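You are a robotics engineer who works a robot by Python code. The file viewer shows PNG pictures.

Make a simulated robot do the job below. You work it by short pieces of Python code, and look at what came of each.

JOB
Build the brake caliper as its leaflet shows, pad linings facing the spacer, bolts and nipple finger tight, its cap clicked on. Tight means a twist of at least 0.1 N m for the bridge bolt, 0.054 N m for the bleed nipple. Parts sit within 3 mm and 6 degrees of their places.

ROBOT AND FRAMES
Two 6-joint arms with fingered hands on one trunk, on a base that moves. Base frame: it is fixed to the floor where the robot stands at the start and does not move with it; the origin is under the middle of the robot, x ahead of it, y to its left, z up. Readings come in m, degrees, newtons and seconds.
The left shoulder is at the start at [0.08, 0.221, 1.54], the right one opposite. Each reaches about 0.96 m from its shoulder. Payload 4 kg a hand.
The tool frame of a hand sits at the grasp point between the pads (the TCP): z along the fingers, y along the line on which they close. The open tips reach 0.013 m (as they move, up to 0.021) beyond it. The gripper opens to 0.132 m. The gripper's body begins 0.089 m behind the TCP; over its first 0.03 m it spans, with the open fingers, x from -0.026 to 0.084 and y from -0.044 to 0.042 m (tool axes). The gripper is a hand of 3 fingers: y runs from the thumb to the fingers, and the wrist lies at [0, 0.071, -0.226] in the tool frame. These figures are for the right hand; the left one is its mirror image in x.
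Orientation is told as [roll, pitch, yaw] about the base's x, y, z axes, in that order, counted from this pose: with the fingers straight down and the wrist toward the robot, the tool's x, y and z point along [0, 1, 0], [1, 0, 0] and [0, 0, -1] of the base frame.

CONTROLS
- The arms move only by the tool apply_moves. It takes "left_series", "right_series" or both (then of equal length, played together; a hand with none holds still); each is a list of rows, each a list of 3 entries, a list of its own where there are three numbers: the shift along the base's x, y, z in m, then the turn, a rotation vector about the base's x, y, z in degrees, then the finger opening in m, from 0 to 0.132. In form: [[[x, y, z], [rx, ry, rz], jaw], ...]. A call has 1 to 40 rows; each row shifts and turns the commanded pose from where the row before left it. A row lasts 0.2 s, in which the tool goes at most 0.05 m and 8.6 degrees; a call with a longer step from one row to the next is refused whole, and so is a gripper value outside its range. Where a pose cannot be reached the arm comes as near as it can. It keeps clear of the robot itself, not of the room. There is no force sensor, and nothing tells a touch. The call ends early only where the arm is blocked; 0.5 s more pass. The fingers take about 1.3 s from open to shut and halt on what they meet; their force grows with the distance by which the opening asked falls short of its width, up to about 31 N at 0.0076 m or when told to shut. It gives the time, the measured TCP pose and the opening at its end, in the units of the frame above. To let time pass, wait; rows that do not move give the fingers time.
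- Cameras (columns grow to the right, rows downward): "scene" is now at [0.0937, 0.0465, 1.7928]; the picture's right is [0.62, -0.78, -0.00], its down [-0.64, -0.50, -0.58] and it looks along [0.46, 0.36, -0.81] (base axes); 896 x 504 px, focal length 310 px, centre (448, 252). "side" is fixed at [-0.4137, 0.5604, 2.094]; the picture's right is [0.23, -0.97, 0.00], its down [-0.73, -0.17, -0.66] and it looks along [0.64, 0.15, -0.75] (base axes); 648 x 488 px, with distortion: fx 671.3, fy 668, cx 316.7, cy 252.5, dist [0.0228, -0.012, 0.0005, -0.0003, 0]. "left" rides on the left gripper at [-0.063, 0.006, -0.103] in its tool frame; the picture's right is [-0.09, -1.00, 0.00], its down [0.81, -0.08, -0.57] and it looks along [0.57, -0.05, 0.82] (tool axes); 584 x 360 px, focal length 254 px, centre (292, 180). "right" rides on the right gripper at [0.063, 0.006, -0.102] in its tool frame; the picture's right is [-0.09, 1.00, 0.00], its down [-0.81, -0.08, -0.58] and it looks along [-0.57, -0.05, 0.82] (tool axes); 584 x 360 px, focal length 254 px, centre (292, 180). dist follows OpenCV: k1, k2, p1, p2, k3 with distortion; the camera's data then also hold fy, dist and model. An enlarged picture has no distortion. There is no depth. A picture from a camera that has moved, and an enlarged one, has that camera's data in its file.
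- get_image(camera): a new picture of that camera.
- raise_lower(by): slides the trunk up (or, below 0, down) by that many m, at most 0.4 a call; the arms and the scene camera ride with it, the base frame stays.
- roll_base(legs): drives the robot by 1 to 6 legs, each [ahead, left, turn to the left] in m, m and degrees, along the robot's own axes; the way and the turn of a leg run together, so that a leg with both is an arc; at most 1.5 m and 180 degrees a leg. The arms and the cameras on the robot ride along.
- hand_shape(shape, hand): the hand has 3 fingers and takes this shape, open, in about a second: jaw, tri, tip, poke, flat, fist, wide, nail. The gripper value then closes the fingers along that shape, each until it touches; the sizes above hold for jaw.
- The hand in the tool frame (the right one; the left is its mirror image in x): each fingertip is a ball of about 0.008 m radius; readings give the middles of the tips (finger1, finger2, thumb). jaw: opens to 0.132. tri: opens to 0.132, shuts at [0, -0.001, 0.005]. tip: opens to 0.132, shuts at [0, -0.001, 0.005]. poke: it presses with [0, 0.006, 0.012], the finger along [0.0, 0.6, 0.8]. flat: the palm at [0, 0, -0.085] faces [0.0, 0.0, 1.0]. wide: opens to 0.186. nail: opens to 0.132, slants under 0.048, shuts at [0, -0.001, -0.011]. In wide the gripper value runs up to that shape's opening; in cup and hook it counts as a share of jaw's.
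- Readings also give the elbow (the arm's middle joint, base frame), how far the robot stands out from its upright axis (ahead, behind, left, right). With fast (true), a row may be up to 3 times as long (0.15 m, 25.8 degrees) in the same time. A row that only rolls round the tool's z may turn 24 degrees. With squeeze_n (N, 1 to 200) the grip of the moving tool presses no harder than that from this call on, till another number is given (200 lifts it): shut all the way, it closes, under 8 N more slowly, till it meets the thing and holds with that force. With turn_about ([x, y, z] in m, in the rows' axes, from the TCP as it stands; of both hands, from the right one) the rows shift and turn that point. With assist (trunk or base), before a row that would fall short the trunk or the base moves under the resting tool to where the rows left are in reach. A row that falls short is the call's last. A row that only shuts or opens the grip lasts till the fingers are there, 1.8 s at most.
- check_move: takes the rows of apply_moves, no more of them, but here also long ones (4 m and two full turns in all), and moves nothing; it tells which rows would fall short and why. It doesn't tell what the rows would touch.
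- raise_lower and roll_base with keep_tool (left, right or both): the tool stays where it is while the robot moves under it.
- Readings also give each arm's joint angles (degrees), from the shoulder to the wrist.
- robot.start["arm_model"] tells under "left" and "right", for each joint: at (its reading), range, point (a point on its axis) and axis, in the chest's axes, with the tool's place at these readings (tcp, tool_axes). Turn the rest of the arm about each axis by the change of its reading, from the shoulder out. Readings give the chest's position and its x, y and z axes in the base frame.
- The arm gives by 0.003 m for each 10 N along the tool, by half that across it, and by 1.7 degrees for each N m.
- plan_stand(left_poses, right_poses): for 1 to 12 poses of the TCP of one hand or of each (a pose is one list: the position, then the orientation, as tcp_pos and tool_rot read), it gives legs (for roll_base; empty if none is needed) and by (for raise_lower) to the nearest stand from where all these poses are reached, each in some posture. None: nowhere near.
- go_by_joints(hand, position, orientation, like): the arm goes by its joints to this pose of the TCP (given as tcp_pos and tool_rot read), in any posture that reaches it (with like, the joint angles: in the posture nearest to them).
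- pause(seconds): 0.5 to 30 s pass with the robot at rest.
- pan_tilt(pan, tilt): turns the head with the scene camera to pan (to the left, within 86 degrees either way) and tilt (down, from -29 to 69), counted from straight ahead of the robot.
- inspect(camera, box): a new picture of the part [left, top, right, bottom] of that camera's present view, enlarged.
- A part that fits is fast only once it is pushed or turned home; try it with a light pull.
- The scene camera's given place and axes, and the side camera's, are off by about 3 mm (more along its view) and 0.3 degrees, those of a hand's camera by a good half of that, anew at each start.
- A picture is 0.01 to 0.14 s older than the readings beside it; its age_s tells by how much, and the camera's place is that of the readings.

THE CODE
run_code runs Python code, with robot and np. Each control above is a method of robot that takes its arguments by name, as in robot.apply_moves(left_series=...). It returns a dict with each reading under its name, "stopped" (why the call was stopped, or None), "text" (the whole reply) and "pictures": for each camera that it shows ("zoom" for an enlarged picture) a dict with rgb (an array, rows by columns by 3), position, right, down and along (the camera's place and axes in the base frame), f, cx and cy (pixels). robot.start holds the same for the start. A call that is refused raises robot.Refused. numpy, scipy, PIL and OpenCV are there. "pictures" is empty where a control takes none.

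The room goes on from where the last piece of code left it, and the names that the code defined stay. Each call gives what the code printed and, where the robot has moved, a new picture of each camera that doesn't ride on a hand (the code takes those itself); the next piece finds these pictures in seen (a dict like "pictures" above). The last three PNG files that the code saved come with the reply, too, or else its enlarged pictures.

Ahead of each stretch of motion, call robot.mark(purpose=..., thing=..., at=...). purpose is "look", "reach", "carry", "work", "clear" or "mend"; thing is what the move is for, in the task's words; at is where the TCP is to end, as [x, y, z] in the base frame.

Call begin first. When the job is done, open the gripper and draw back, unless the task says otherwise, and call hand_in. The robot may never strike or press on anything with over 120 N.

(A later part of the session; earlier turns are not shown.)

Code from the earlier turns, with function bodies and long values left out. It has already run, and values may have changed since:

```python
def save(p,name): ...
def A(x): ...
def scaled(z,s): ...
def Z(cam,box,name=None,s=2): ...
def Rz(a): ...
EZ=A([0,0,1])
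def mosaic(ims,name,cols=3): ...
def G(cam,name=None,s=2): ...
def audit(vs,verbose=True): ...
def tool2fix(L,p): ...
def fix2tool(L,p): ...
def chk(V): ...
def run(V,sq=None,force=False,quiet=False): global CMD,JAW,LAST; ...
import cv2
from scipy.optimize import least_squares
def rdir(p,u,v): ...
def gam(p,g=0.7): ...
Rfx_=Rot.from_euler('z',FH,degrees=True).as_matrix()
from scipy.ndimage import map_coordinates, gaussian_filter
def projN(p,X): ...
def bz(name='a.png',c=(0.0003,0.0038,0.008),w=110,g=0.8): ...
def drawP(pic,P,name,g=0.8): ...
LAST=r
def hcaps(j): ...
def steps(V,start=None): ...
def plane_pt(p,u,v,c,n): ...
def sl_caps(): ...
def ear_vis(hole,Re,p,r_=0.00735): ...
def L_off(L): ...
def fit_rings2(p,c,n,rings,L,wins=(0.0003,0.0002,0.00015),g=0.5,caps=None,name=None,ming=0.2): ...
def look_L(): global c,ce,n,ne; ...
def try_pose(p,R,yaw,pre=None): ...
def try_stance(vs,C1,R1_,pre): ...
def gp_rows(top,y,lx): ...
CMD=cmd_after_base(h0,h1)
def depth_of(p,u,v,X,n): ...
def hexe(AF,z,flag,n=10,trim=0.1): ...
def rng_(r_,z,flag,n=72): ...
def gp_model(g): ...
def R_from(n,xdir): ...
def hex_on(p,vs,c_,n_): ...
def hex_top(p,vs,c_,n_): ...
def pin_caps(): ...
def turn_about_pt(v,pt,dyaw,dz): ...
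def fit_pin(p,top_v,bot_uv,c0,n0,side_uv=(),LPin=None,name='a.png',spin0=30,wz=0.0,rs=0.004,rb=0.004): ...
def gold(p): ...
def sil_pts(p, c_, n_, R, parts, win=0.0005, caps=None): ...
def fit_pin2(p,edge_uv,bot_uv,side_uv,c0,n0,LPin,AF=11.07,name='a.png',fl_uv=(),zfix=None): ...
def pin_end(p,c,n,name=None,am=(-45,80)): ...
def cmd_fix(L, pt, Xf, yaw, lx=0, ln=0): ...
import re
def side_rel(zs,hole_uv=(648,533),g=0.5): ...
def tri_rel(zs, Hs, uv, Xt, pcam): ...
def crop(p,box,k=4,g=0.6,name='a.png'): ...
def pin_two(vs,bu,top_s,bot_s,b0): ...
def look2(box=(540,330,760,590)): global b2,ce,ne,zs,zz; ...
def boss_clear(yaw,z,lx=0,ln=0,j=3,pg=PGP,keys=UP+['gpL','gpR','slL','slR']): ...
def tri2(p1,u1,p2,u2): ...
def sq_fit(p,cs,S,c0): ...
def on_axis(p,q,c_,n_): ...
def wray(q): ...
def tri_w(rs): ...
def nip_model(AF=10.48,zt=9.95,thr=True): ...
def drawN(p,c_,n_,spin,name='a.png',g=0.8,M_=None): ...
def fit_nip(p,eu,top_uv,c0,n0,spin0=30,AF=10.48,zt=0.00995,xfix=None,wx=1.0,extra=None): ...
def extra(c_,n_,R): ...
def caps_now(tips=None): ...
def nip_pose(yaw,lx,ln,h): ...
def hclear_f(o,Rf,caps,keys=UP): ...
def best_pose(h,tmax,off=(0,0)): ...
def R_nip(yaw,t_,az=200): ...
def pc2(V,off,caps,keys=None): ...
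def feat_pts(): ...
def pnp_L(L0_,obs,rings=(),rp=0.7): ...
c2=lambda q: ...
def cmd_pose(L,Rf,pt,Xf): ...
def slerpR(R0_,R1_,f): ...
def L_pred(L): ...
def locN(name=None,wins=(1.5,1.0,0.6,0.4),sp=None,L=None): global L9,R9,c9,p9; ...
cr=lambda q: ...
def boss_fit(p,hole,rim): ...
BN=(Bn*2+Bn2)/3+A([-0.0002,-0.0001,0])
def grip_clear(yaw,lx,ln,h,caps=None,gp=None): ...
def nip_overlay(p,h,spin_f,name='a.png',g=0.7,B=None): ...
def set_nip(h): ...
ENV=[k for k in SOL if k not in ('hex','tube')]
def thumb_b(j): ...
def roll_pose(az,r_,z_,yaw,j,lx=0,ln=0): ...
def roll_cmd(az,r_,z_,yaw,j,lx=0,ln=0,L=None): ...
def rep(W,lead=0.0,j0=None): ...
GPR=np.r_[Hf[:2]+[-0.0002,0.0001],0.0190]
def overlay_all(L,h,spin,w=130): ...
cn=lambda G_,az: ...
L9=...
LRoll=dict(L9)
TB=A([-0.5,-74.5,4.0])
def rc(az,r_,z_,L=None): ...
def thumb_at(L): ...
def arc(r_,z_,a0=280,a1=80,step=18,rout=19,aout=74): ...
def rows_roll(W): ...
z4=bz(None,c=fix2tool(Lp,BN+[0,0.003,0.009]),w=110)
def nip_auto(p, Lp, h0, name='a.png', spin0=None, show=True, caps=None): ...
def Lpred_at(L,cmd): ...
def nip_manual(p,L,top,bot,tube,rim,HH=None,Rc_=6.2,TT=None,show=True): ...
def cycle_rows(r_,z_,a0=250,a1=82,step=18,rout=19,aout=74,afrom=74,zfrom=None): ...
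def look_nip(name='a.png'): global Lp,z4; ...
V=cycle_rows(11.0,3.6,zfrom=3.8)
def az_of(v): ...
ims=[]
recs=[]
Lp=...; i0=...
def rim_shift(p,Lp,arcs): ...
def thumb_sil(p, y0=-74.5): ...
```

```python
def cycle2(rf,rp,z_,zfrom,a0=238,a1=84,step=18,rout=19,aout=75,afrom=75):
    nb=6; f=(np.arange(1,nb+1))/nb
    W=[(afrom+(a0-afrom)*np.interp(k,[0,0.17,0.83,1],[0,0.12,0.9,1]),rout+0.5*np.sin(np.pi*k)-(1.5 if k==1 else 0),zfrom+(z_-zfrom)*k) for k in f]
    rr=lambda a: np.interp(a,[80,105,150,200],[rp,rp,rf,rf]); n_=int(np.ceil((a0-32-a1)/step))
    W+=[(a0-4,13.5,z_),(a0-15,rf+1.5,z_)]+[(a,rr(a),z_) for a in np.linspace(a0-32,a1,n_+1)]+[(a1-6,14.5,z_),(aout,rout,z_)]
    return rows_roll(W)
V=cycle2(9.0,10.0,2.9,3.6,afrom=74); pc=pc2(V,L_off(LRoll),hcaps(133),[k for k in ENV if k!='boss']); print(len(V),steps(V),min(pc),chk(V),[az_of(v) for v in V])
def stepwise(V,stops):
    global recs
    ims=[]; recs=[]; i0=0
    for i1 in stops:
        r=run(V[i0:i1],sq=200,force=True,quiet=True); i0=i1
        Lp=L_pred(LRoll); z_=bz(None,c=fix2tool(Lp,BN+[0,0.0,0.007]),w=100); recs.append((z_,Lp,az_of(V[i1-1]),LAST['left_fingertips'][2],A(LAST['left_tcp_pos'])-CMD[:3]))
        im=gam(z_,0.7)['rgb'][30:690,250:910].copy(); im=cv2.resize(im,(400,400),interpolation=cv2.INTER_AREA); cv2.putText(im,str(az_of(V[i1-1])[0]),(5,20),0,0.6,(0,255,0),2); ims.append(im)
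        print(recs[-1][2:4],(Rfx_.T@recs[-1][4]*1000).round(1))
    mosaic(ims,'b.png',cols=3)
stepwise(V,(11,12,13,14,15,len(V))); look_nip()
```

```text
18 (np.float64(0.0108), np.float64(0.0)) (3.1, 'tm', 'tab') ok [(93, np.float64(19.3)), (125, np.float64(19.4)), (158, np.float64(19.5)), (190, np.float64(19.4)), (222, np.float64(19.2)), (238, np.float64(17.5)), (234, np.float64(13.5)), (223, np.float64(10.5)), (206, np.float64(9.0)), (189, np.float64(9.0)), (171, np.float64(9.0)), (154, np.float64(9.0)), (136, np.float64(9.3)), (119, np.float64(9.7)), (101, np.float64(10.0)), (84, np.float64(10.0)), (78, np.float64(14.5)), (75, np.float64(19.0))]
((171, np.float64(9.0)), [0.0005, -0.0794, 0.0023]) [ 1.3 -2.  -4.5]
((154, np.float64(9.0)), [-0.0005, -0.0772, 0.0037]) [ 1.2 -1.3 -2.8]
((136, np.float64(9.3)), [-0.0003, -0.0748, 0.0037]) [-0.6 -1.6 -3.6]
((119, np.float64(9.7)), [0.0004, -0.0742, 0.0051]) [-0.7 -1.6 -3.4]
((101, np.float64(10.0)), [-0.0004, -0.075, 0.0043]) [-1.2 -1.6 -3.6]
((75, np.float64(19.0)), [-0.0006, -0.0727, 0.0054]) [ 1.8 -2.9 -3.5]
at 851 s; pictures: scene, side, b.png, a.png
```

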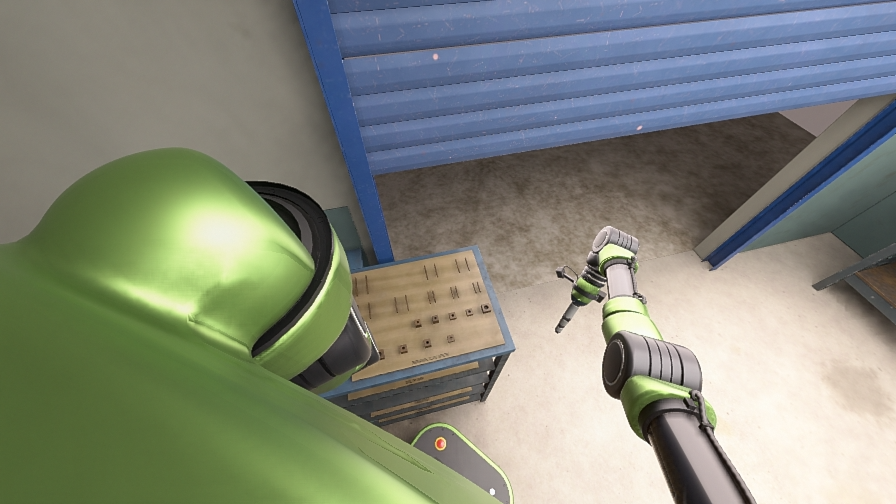

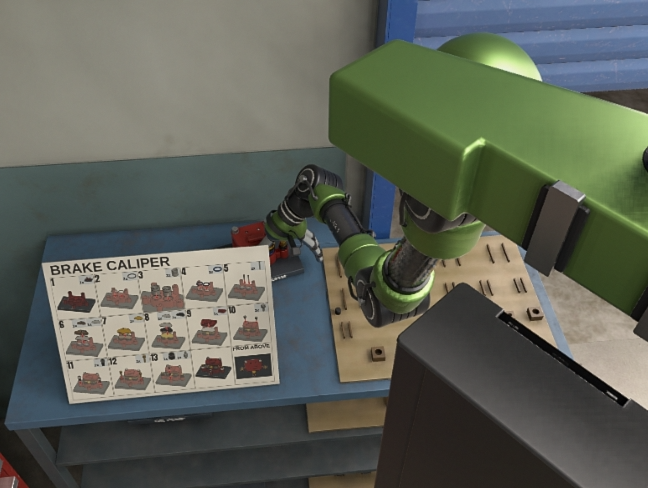

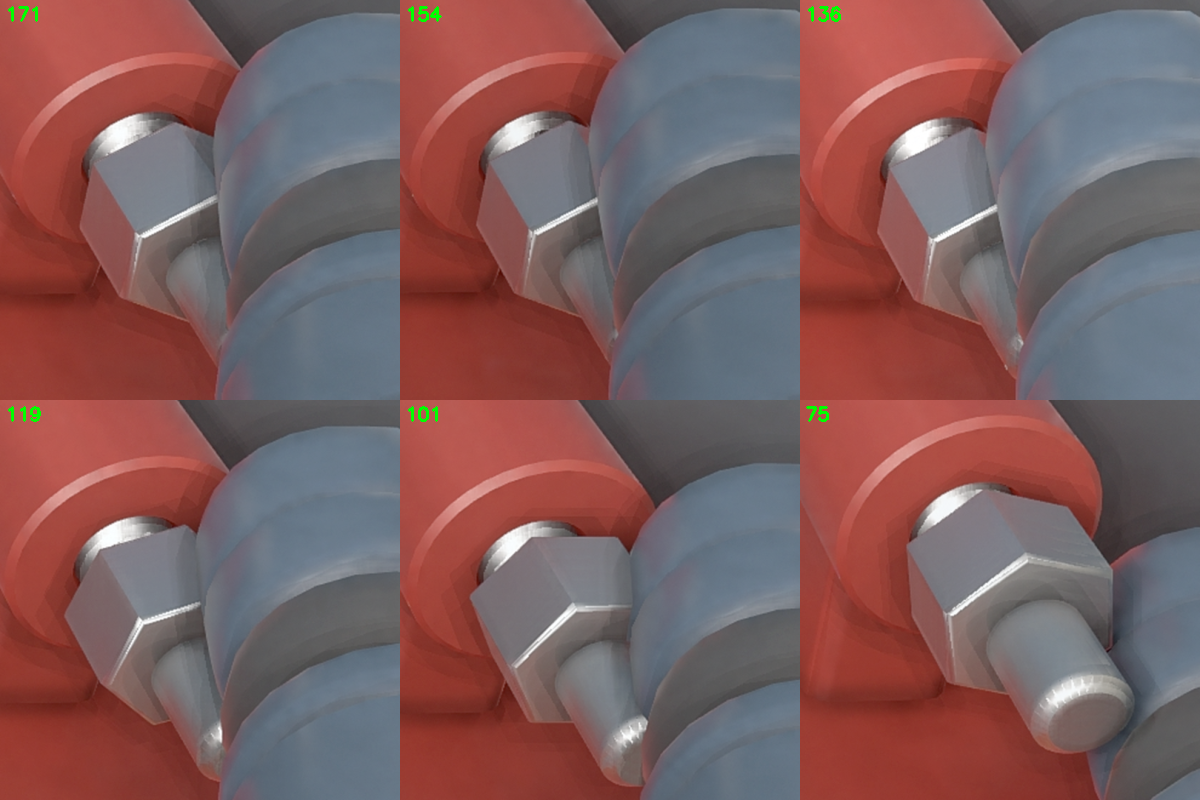

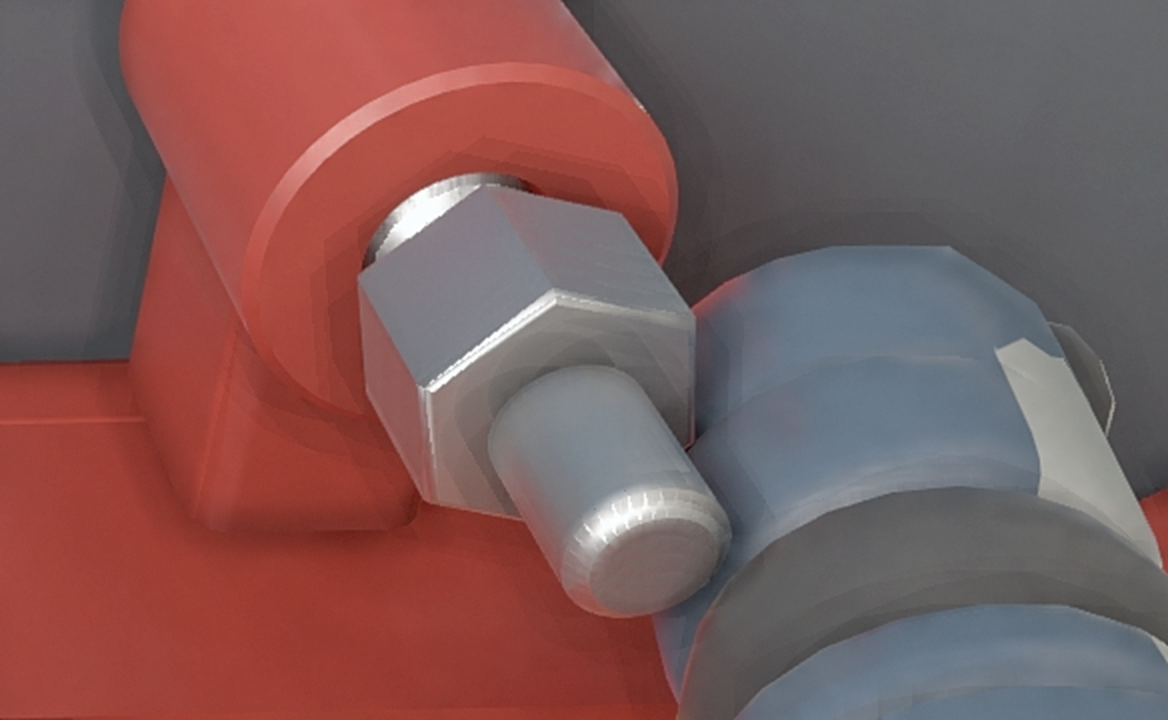

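```python
x5=nip_manual(z4,Lp,[(555,293),(693,318),(692,443),(425,498),(425,389)],[(485,185),(621,212),(360,273),(367,392)],(654,570),[(265,250),(315,175),(405,107),(503,82),(585,91),(650,142)])
```

```text
off [-0.98 -0.  ] h 12.12 spin 45.2 hexH 8.47 tube 10.39 rms 0.12
at 851 s; pictures: none, as the robot has not moved
```

```python
LRoll['p']=LRoll['p']+A([0.0005,0.0002,0])
def rcy(az,r_,z_,dy,L=None):
    L=LRoll if L is None else L; X=np.r_[BN[:2]*1000+r_*A([np.cos(np.radians(az)),np.sin(np.radians(az))]),z_]
    return np.r_[cmd_pose(L,Rz(dy)@L['R'],TB/1000,X/1000),0.132]
DY=42
W=[(88,19.5,2.9,2),(113,21,2.9,7),(143,22,2.9,14),(173,22,2.8,21),(203,22,2.7,28),(231,21.5,2.6,35),(254,20.5,2.6,40),(266,19.5,2.6,42)]
V=np.array([rcy(*w) for w in W]); print(V.round(3),steps(V),audit(V),chk(V)); print(pc2(V,L_off(LRoll),hcaps(133),ENV))
Vt=np.array([rcy(a,11,2.6,DY) for a in (270,250,200,150,100,80,72)]); print(audit(Vt),chk(np.vstack([V,Vt])),pc2(Vt,L_off(LRoll),hcaps(133),[k for k in ENV if k!='boss']))
```

```text
[[  0.535   0.859   0.941   1.592  -2.795 -62.443   0.132]
 [  0.533   0.857   0.941   1.83   -2.646 -57.443   0.132]
 [  0.536   0.852   0.941   2.139  -2.403 -50.443   0.132]
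 [  0.544   0.847   0.941   2.415  -2.124 -43.443   0.132]
 [  0.557   0.846   0.941   2.656  -1.814 -36.443   0.132]
 [  0.572   0.85    0.94    2.858  -1.477 -29.443   0.132]
 [  0.584   0.857   0.94    2.976  -1.222 -24.443   0.132]
 [  0.588   0.862   0.94    3.016  -1.118 -22.443   0.132]] (np.float64(0.0156), np.float64(7.0)) {'joint': (14.873, 6), 'elbow': (46.419, 7), 'leaf': (0.088, 0), 'camleaf': (0.091, 0), 'post': (0.052, 5), 'wall': (0.021, 7)} ok
[(4.6, 't', 'boss'), (5.4, 't', 'boss'), (5.9, 't', 'boss'), (5.6, 't', 'boss'), (5.5, 't', 'boss'), (5.1, 't', 'boss'), (4.5, 't', 'boss'), (3.9, 't', 'boss')]
{'joint': (14.799, 2), 'elbow': (44.191, 6), 'leaf': (0.102, 4), 'camleaf': (0.16, 3), 'post': (0.068, 0), 'wall': (0.022, 0)} ok [(4.1, 'td', 'tab'), (7.2, 'tm', 'tab'), (11.8, 'tm', 'tab'), (11.2, 'tm', 'tab'), (5.4, 'td', 'tab'), (2.0, 'td', 'tab'), (0.5, 'td', 'tab')]
at 851 s; pictures: scene, side
```

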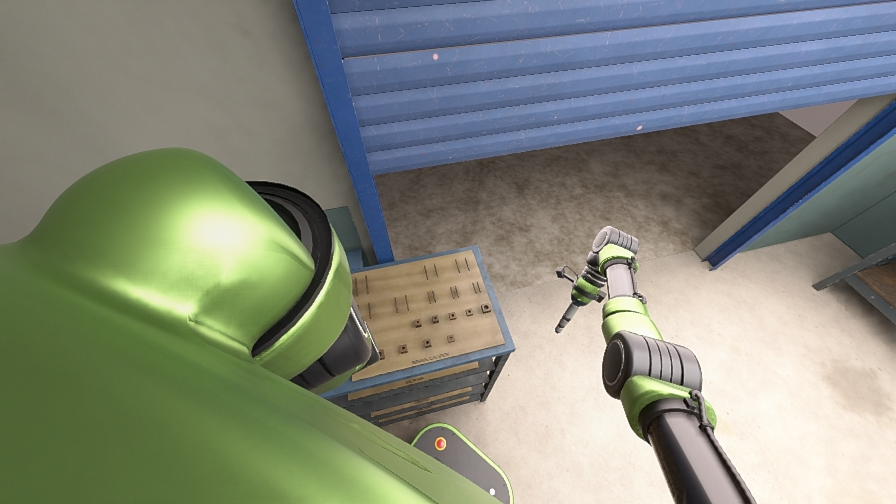

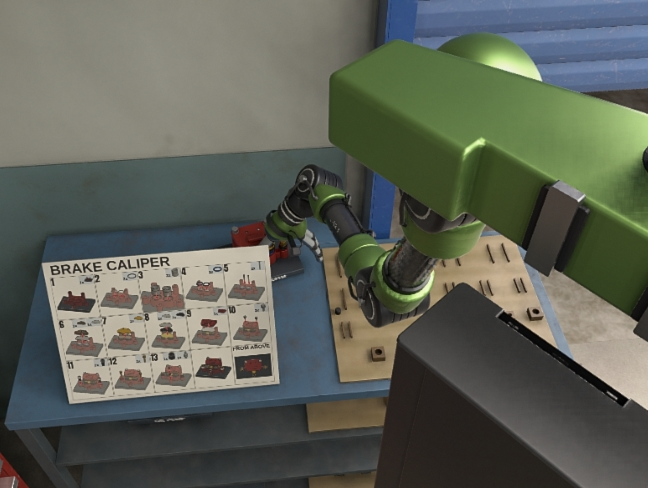

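```python
r=run(V,sq=200); Lp=L_pred(LRoll); print(LAST['left_fingertips'])
zs_,P=overlay_all(Lp,0.0121,45,w=110); drawP(zs_[0],P,'a.png',0.7); drawP(zs_[1],P,'b.png',0.7); G('left','c.png')
```

```text
t 852.9 stop None | tcp [0.5901 0.8627 0.9359] tilt [ 3.04 -1.02] yaw -22.11 | meas-cmd mm [ 1.9  0.4 -4.6] [0.02 0.1  0.34] | open 0.1313 trunk 1.5787
[[-0.0118, 0.0741, 0.0065], [0.0125, 0.0731, 0.0045], [0.0001, -0.0751, 0.0041]]
at 853 s; pictures: scene, side, a.png, b.png, c.png
```

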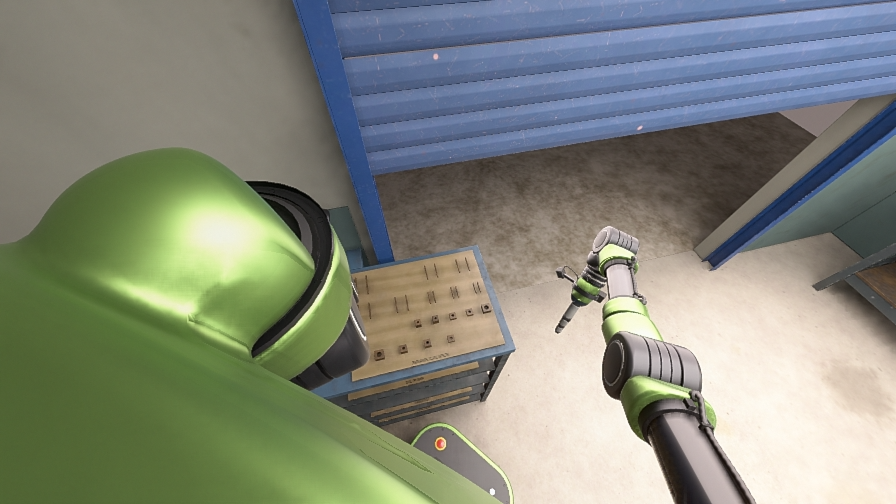

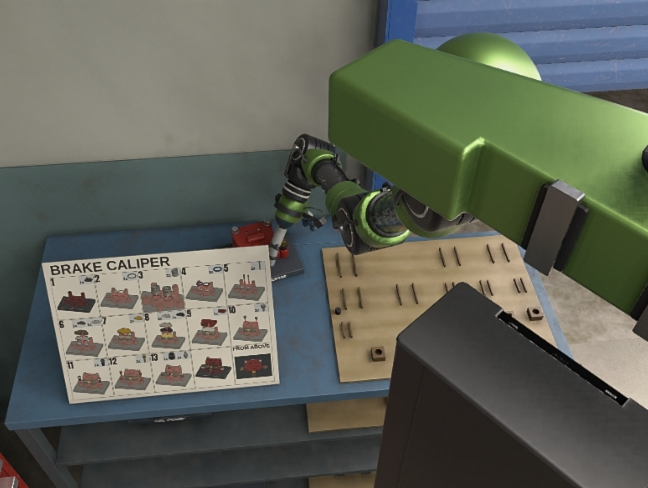

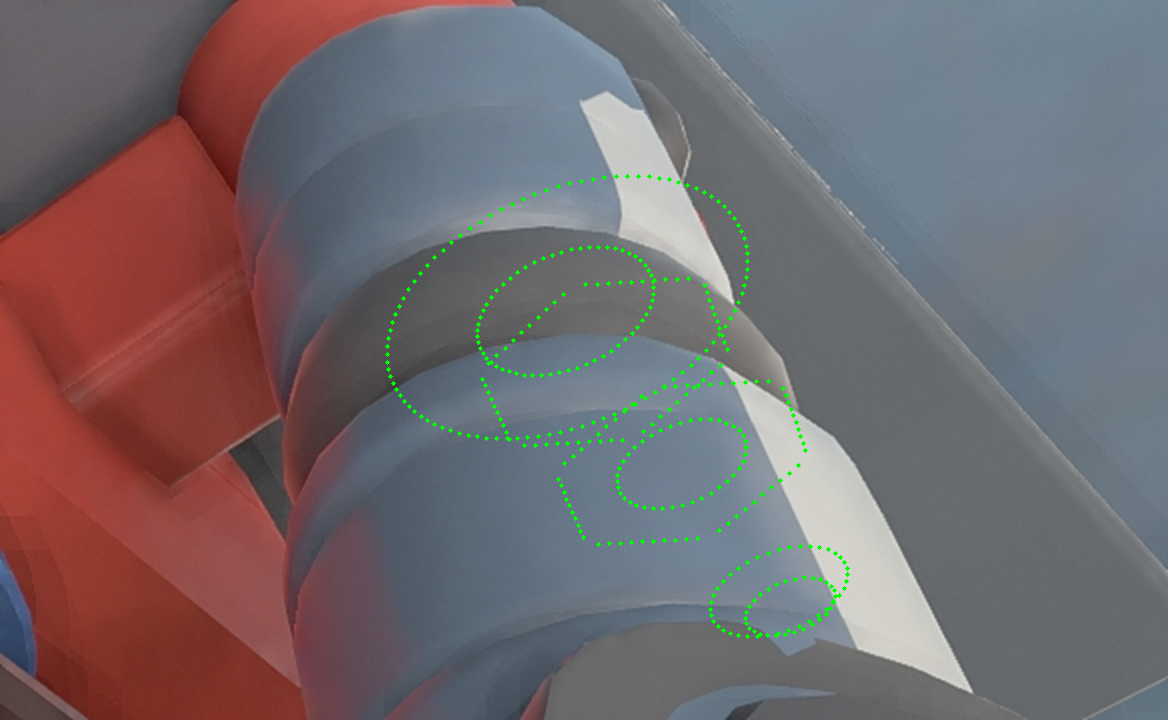

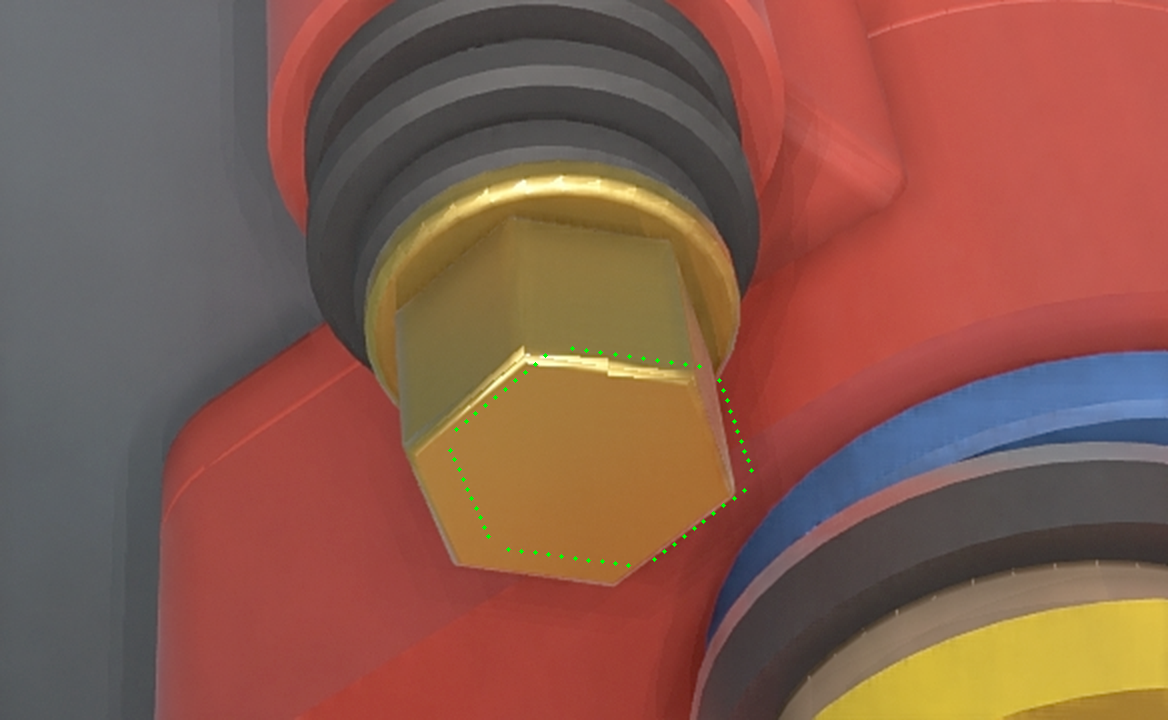

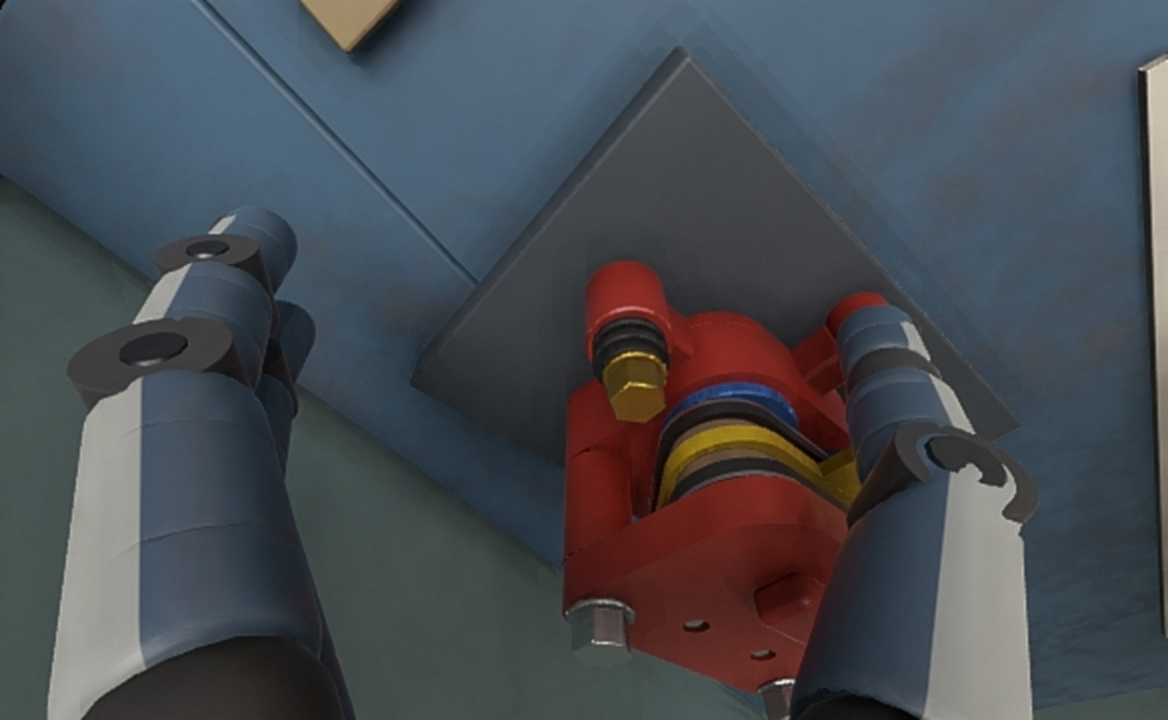

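```python
L1=pnp_L(Lp,[(zs_[1],(573,470),GPR,1)],rp=0.05)
SPW=dict(spots=((35,-22,0),(5,-25,0),(35,5,0),(20,-10,0)),ws=(130,140,130,260))
locN('a.png',sp=SPW,L=L1,wins=(1.5,1.0,0.6,0.4)); print('thumb',thumb_at(L9),thumb_at(Lp),thumb_at(L1))
ne=L9['R'].T@EZ; print('pin seen at',((tool2fix(L9,plane_pt(zs_[1],573,470,fix2tool(L9,GPR),ne))-GPR)*1000).round(2))
```

```text
tool [ -3.03 -79.36   6.68   1.6   -2.71 -55.26] res [0. 0. 0. 0. 0. 0.]
part at [ 50.73 -63.61 -35.31] a [0.8192 0.572  0.0421] up [ 0.0564 -0.0073 -0.9984] n 344 inl 225 med 0.078 g [18.8  24.15  1.88  9.97  4.45  3.53 12.  ]
tool [ -3.58 -79.68   6.62   2.19  -2.41 -55.12] vs pred [-0.55 -0.32 -0.06]
thumb (np.float64(19.45), np.float64(260.9), np.float64(3.14)) (np.float64(19.5), np.float64(266.0), np.float64(2.6)) (np.float64(18.96), np.float64(262.9), np.float64(2.36))
pin seen at [-0.46 -0.36  0.  ]
at 853 s; pictures: a.png
```

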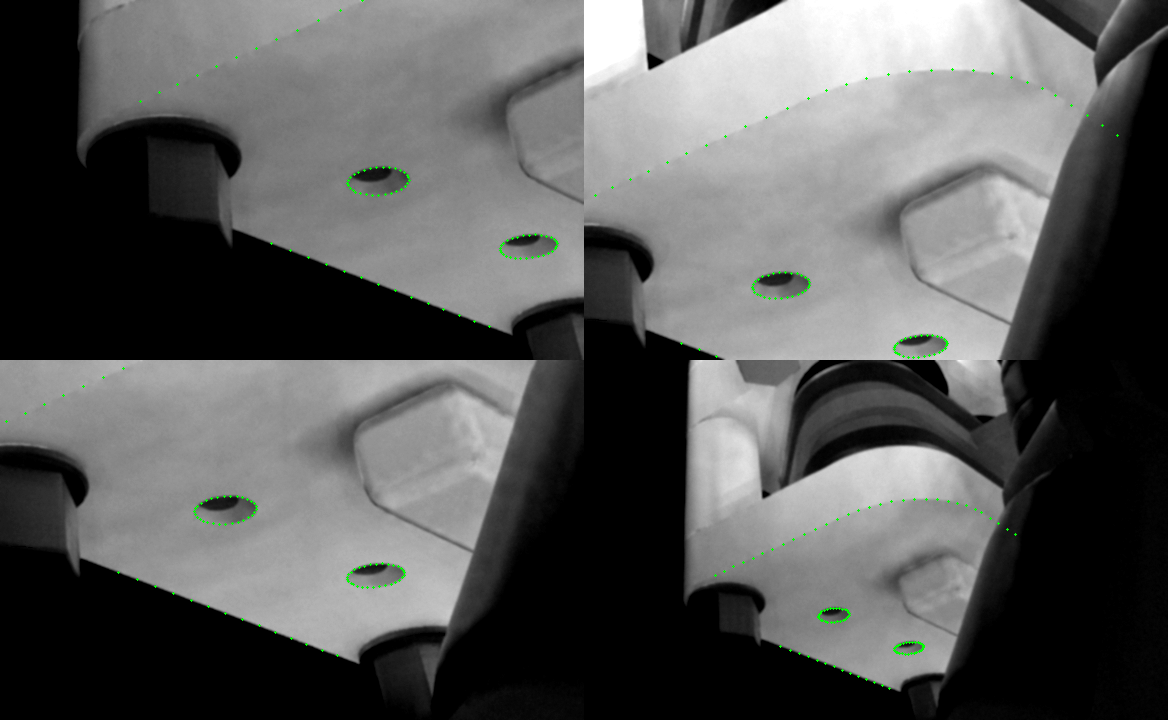

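```python
LR1=dict(LRoll); LRoll=dict(Lp); d_=(tool2fix(L9,TB/1000)+tool2fix(L1,TB/1000))/2-tool2fix(Lp,TB/1000); print(d_*1000); LRoll['p']=Lp['p']+d_*A([0.6,0.6,1])
def sweep(z_,a0=270,a1=80,step=22,rout=18.5,aout=76,rf=10.8,rp=11.3):
    rr=lambda a: np.interp(a,[80,140,180,235,262],[rp,rp,rf,rf,12.0]); n_=int(np.ceil((a0-10-a1)/step))
    return [(a0,14.5,z_)]+[(a,rr(a),z_) for a in np.linspace(a0-10,a1,n_+1)]+[(a1-4,14.5,z_),(aout,rout,z_)]
def back(z0,z1,afrom=76,a0=272,rout=19.0,nb=7):
    f=(np.arange(1,nb+1))/nb
    return [(afrom+(a0-afrom)*np.interp(k,[0,0.15,0.85,1],[0,0.11,0.92,1]),rout+0.8*np.sin(np.pi*k)-(1.0 if k==1 else 0),z0+(z1-z0)*k) for k in f]
V=rows_roll(sweep(2.5)); pc=pc2(V,L_off(LRoll),hcaps(133),[k for k in ENV if k!='boss']); print(len(V),steps(V),min(pc),chk(V),audit(V))
r=run(V,sq=200)
def look_nip(name='a.png'):
    global z4,Lp
    Lp=L_pred(LRoll); z4=bz(name,c=fix2tool(Lp,BN+[0,0.0,0.006]),w=100,g=0.7)
look_nip()
```

```text
[-1.3446  0.4443  0.1487]
13 (np.float64(0.0052), np.float64(0.0)) (2.1, 'tm', 'tab') ok {'joint': (14.875, 4), 'elbow': (43.399, 12), 'leaf': (0.101, 8), 'camleaf': (0.16, 7), 'post': (0.065, 0), 'wall': (0.02, 0)}
t 856.1 stop None | tcp [0.5764 0.8959 0.9369] tilt [ 3.12 -0.82] yaw -21.91 | meas-cmd mm [ 2.5 -1.3 -3.3] [0.1  0.29 0.53] | open 0.1316 trunk 1.5792
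at 856 s; pictures: scene, side, a.png
```

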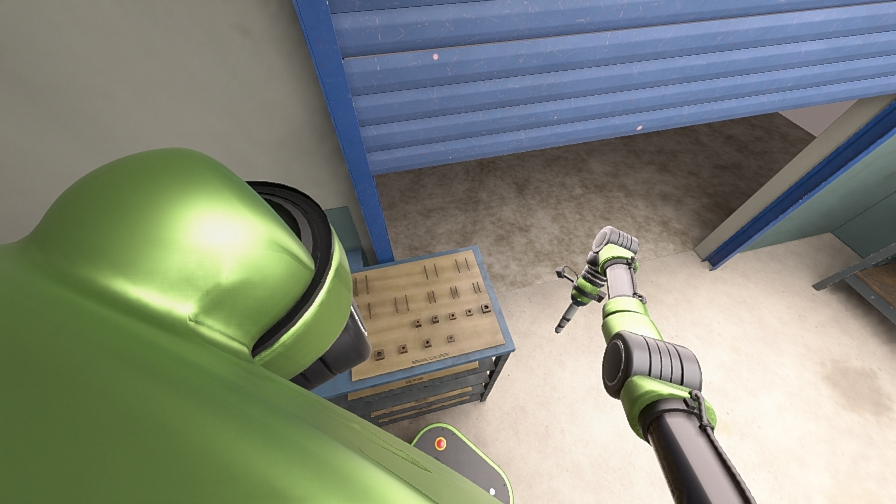

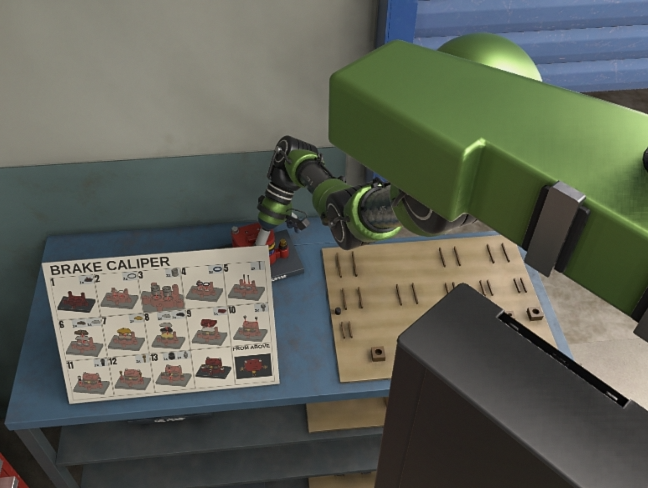

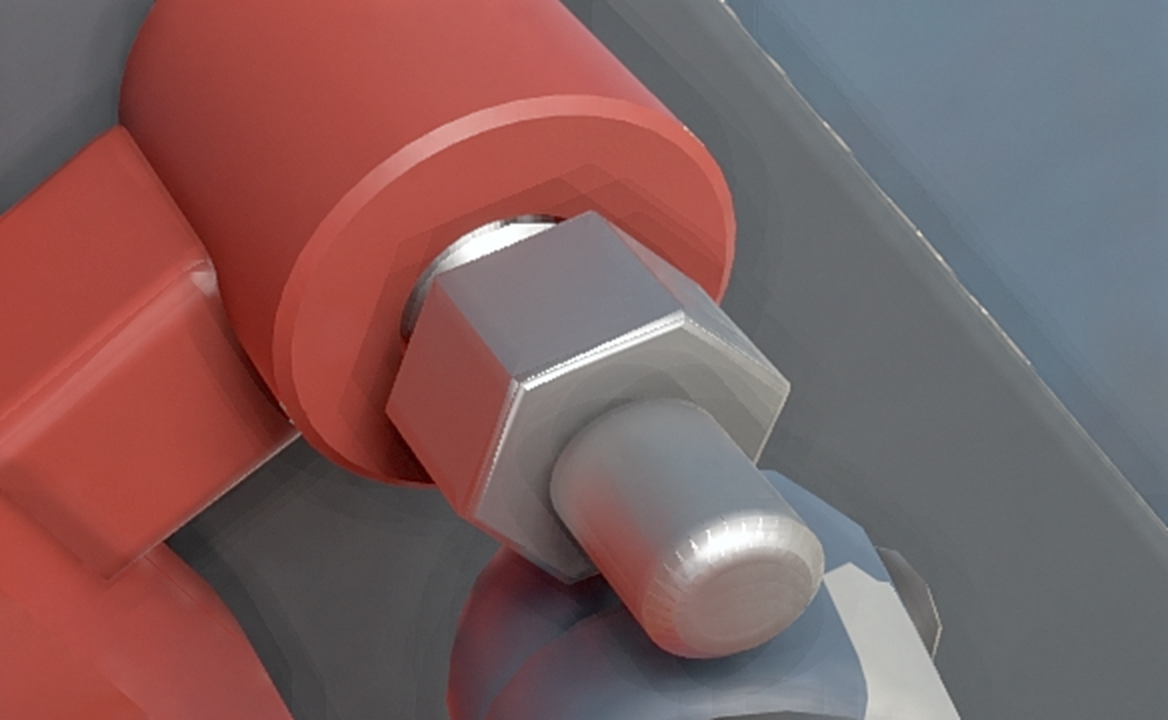

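```python
x6=nip_manual(z4,Lp,[(519,384),(684,316),(789,385),(570,583),(467,516)],[(438,276),(591,211),(387,409)],(743,600),[(293,340),(320,258),(390,180),(480,130),(570,114),(660,130),(715,190)])
```

```text
off [0.82 0.21] h 12.06 spin 8.7 hexH 8.58 tube 10.10 rms 0.10
at 856 s; pictures: none, as the robot has not moved
```

```python
q1=Z('side',[150,352,204,392],None,1); q2=Z('side',[190,348,244,388],None,1); save(gam(scaled(q1,2),0.8),'a.png'); save(gam(scaled(q2,2),0.8),'b.png')
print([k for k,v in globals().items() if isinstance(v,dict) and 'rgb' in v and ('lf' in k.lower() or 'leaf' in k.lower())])
import os; print(sorted(f for f in os.listdir('.') if not re.match(r'\d+_',f))[:80])
```

```text
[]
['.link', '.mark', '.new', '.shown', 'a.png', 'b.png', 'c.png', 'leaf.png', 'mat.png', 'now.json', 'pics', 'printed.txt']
at 856 s; pictures: a.png, b.png
```

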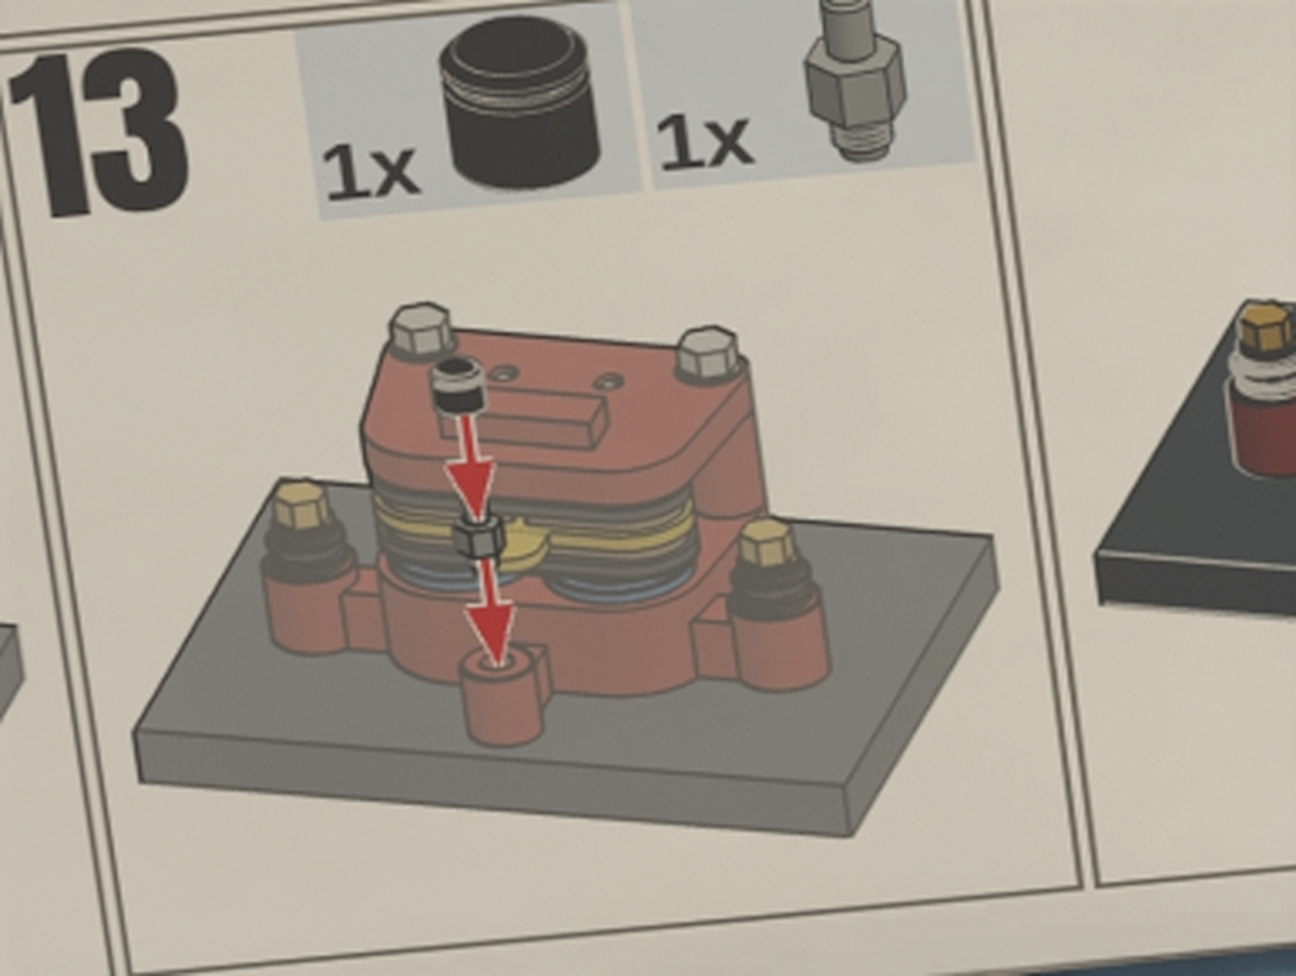

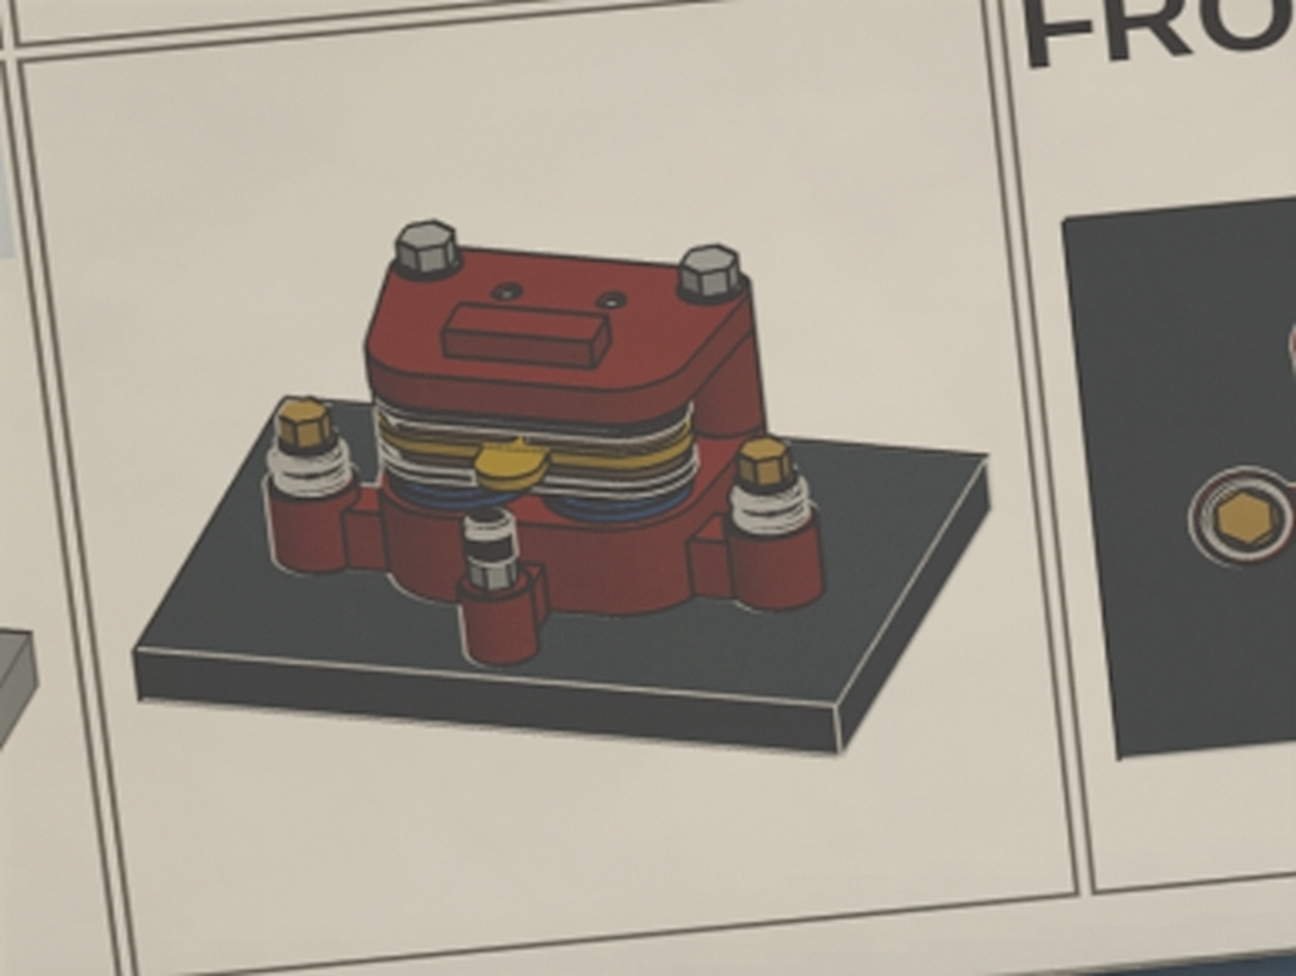

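```python
LRoll['p']=LRoll['p']+A([-0.0004,-0.0001,0]); print('corners at',[(8.7+30+60*k)%360 for k in range(6)])
V=rows_roll(back(2.5,4.3,a0=262)+sweep(4.3,a0=258,rf=10.5,rp=11.0)); print([az_of(v)[0] for v in V],chk(V))
stepwise(V,(9,10,11,12,13,14,15,17,len(V))); look_nip()
```

```text
corners at [38.7, 98.7, 158.7, 218.7, 278.7, 338.7]
[95, 126, 156, 187, 218, 248, 262, 258, 248, 227, 206, 185, 164, 143, 122, 101, 80, 76, 76] ok
((248, np.float64(11.2)), [-0.0007, -0.0735, 0.0049]) [ 1.6 -3.7 -3.5]
((227, np.float64(10.5)), [0.0001, -0.0738, 0.0049]) [ 1.2 -3.9 -3.7]
((206, np.float64(10.5)), [-0.0001, -0.0778, 0.003]) [-0.4 -3.4 -4. ]
((185, np.float64(10.5)), [-0.0008, -0.0767, 0.0033]) [ 0.3 -3.6 -3.9]
((164, np.float64(10.7)), [-0.0003, -0.0755, 0.0034]) [-0.7 -3.  -4.6]
((143, np.float64(11.0)), [0.0003, -0.0763, 0.0049]) [-1.  -1.5 -4. ]
((122, np.float64(11.0)), [0.0005, -0.0762, 0.0035]) [-0.4 -1.  -4.8]
((80, np.float64(11.0)), [0.0008, -0.0755, 0.004]) [ 2.5  1.5 -4.2]
((76, np.float64(18.5)), [-0.0002, -0.0715, 0.0047]) [-0.8 -2.4 -2.5]
at 866 s; pictures: scene, side, b.png, a.png
```

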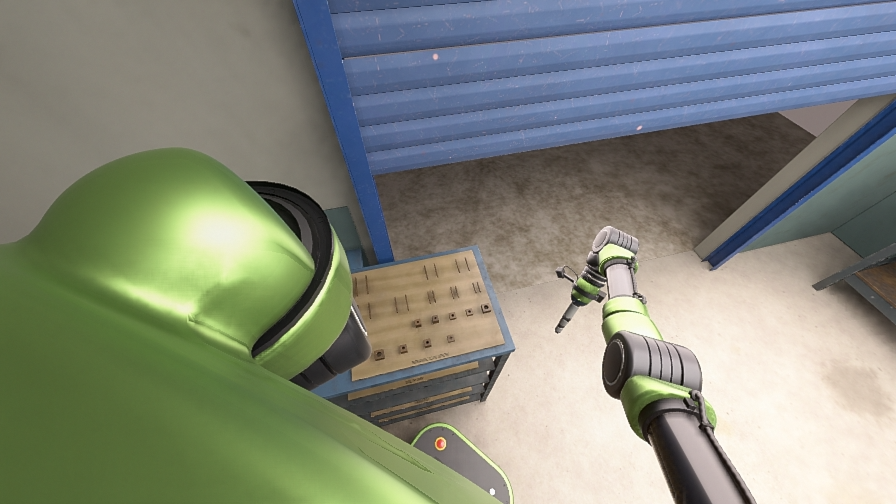

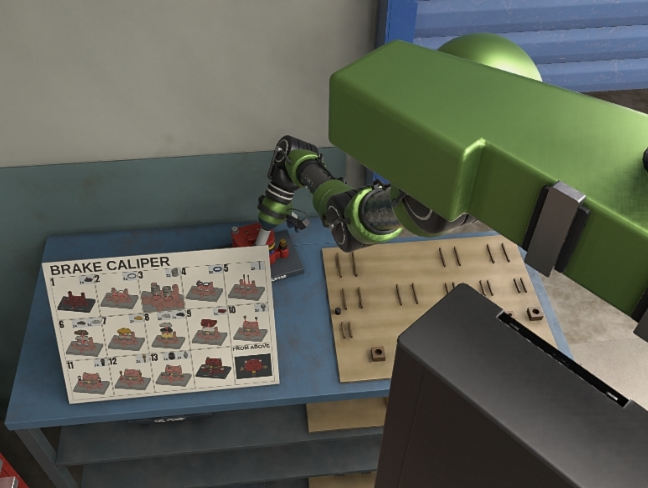

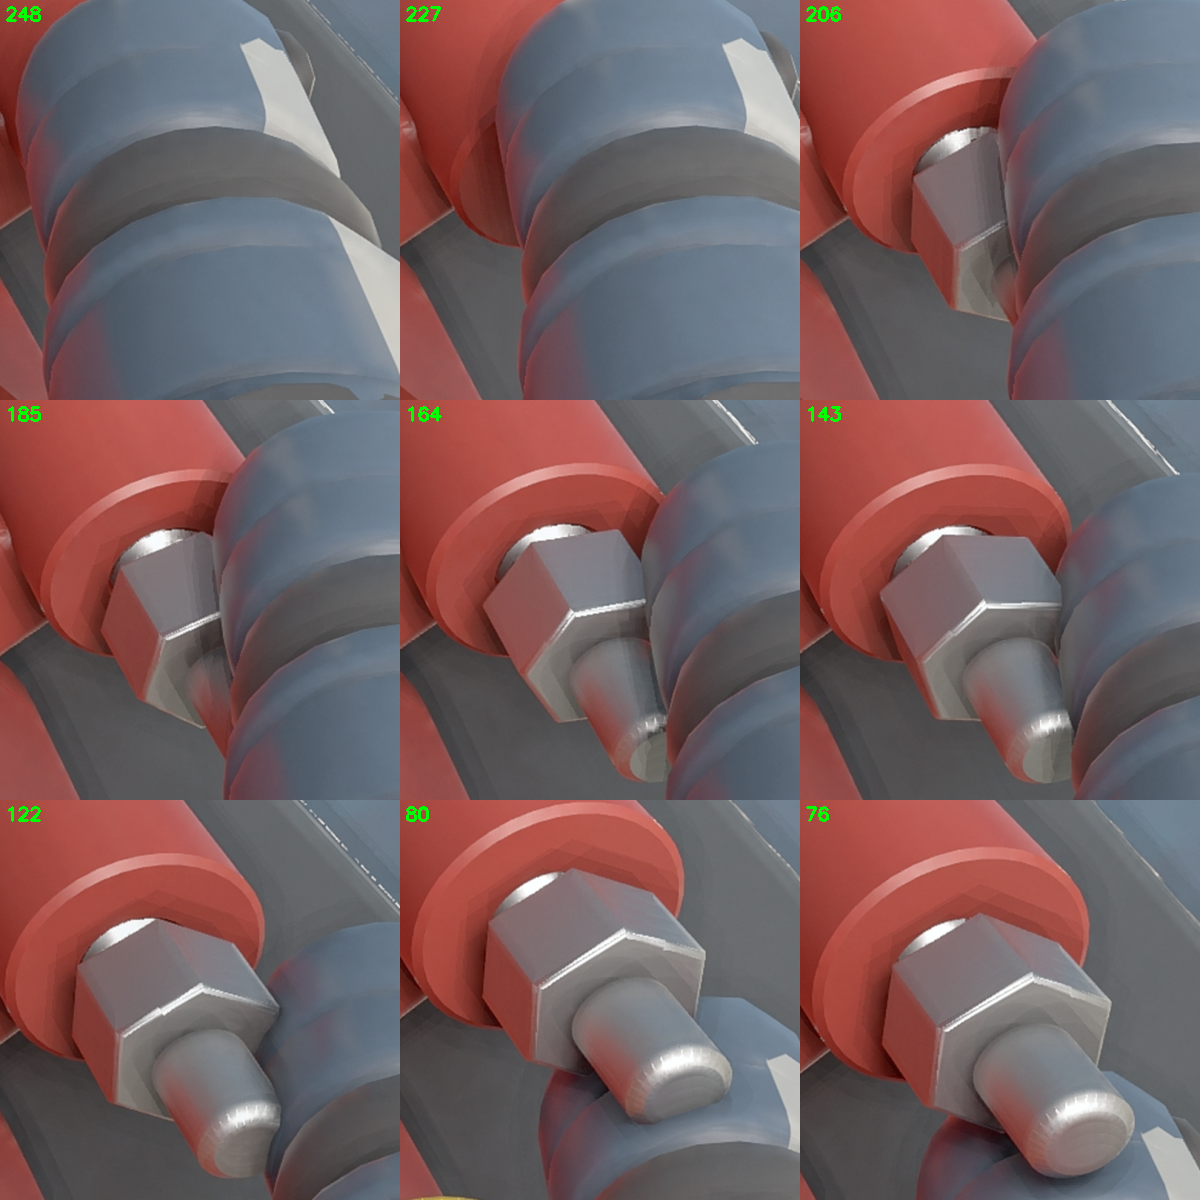

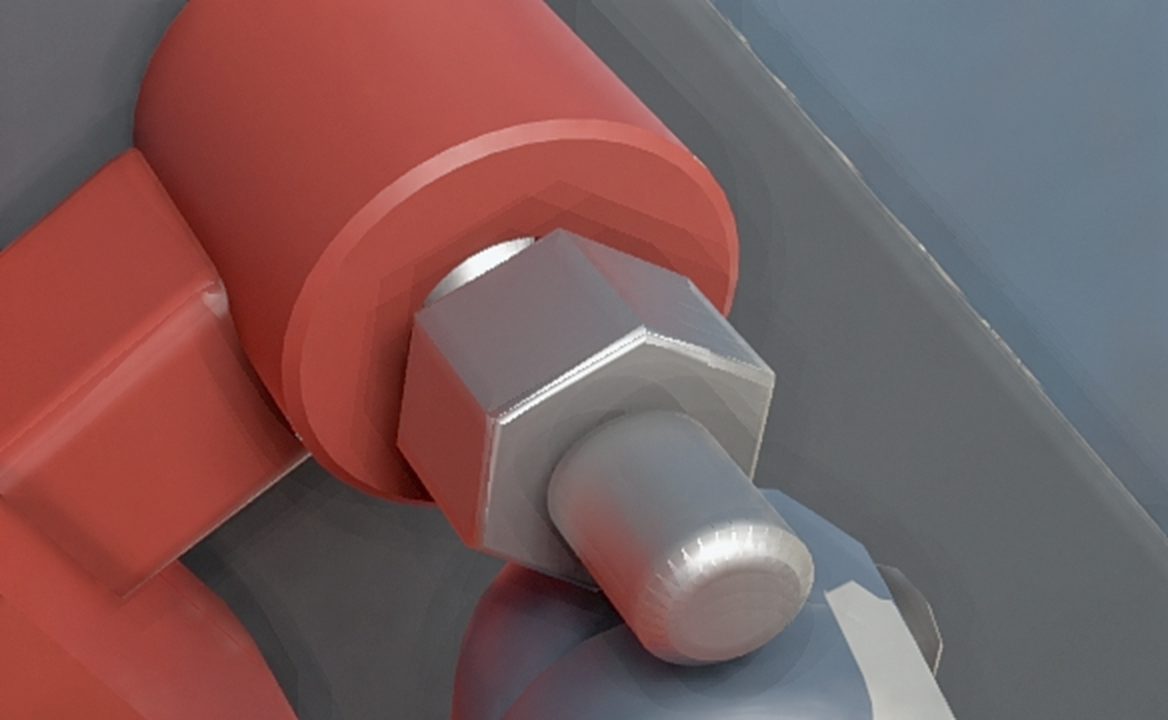

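```python
x7=nip_manual(z4,Lp,[(495,419),(644,331),(774,376),(598,591),(479,547)],[(415,316),(560,229),(688,279),(398,441)],(733,604),[(302,360),(328,280),(398,203),(488,154),(578,138),(665,153),(720,212)])
```

```text
off [1.36 0.95] h 11.46 spin 20.1 hexH 8.55 tube 9.92 rms 0.09
at 866 s; pictures: none, as the robot has not moved
```

```python
LRoll['p']=LRoll['p']+A([-0.0003,-0.0002,0]); print('corners at',[(20.1+30+60*k)%360 for k in range(6)])
V=rows_roll(back(4.3,3.7,a0=274)+sweep(3.7,a0=272,step=10,rf=10.3,rp=10.8)); pc=pc2(V,L_off(LRoll),hcaps(133),[k for k in ENV if k!='boss']); print(len(V),min(pc),chk(V))
r=run(V,sq=200); look_nip()
```

```text
corners at [50.1, 110.1, 170.1, 230.1, 290.1, 350.1]
30 (2.1, 'td', 'tab') ok
t 872.4 stop None | tcp [0.5748 0.8954 0.9391] tilt [ 3.32 -1.11] yaw -21.81 | meas-cmd mm [ 0.5 -2.4 -2.3] [0.31 0.   0.64] | open 0.1316 trunk 1.5791
at 872 s; pictures: scene, side, a.png
```

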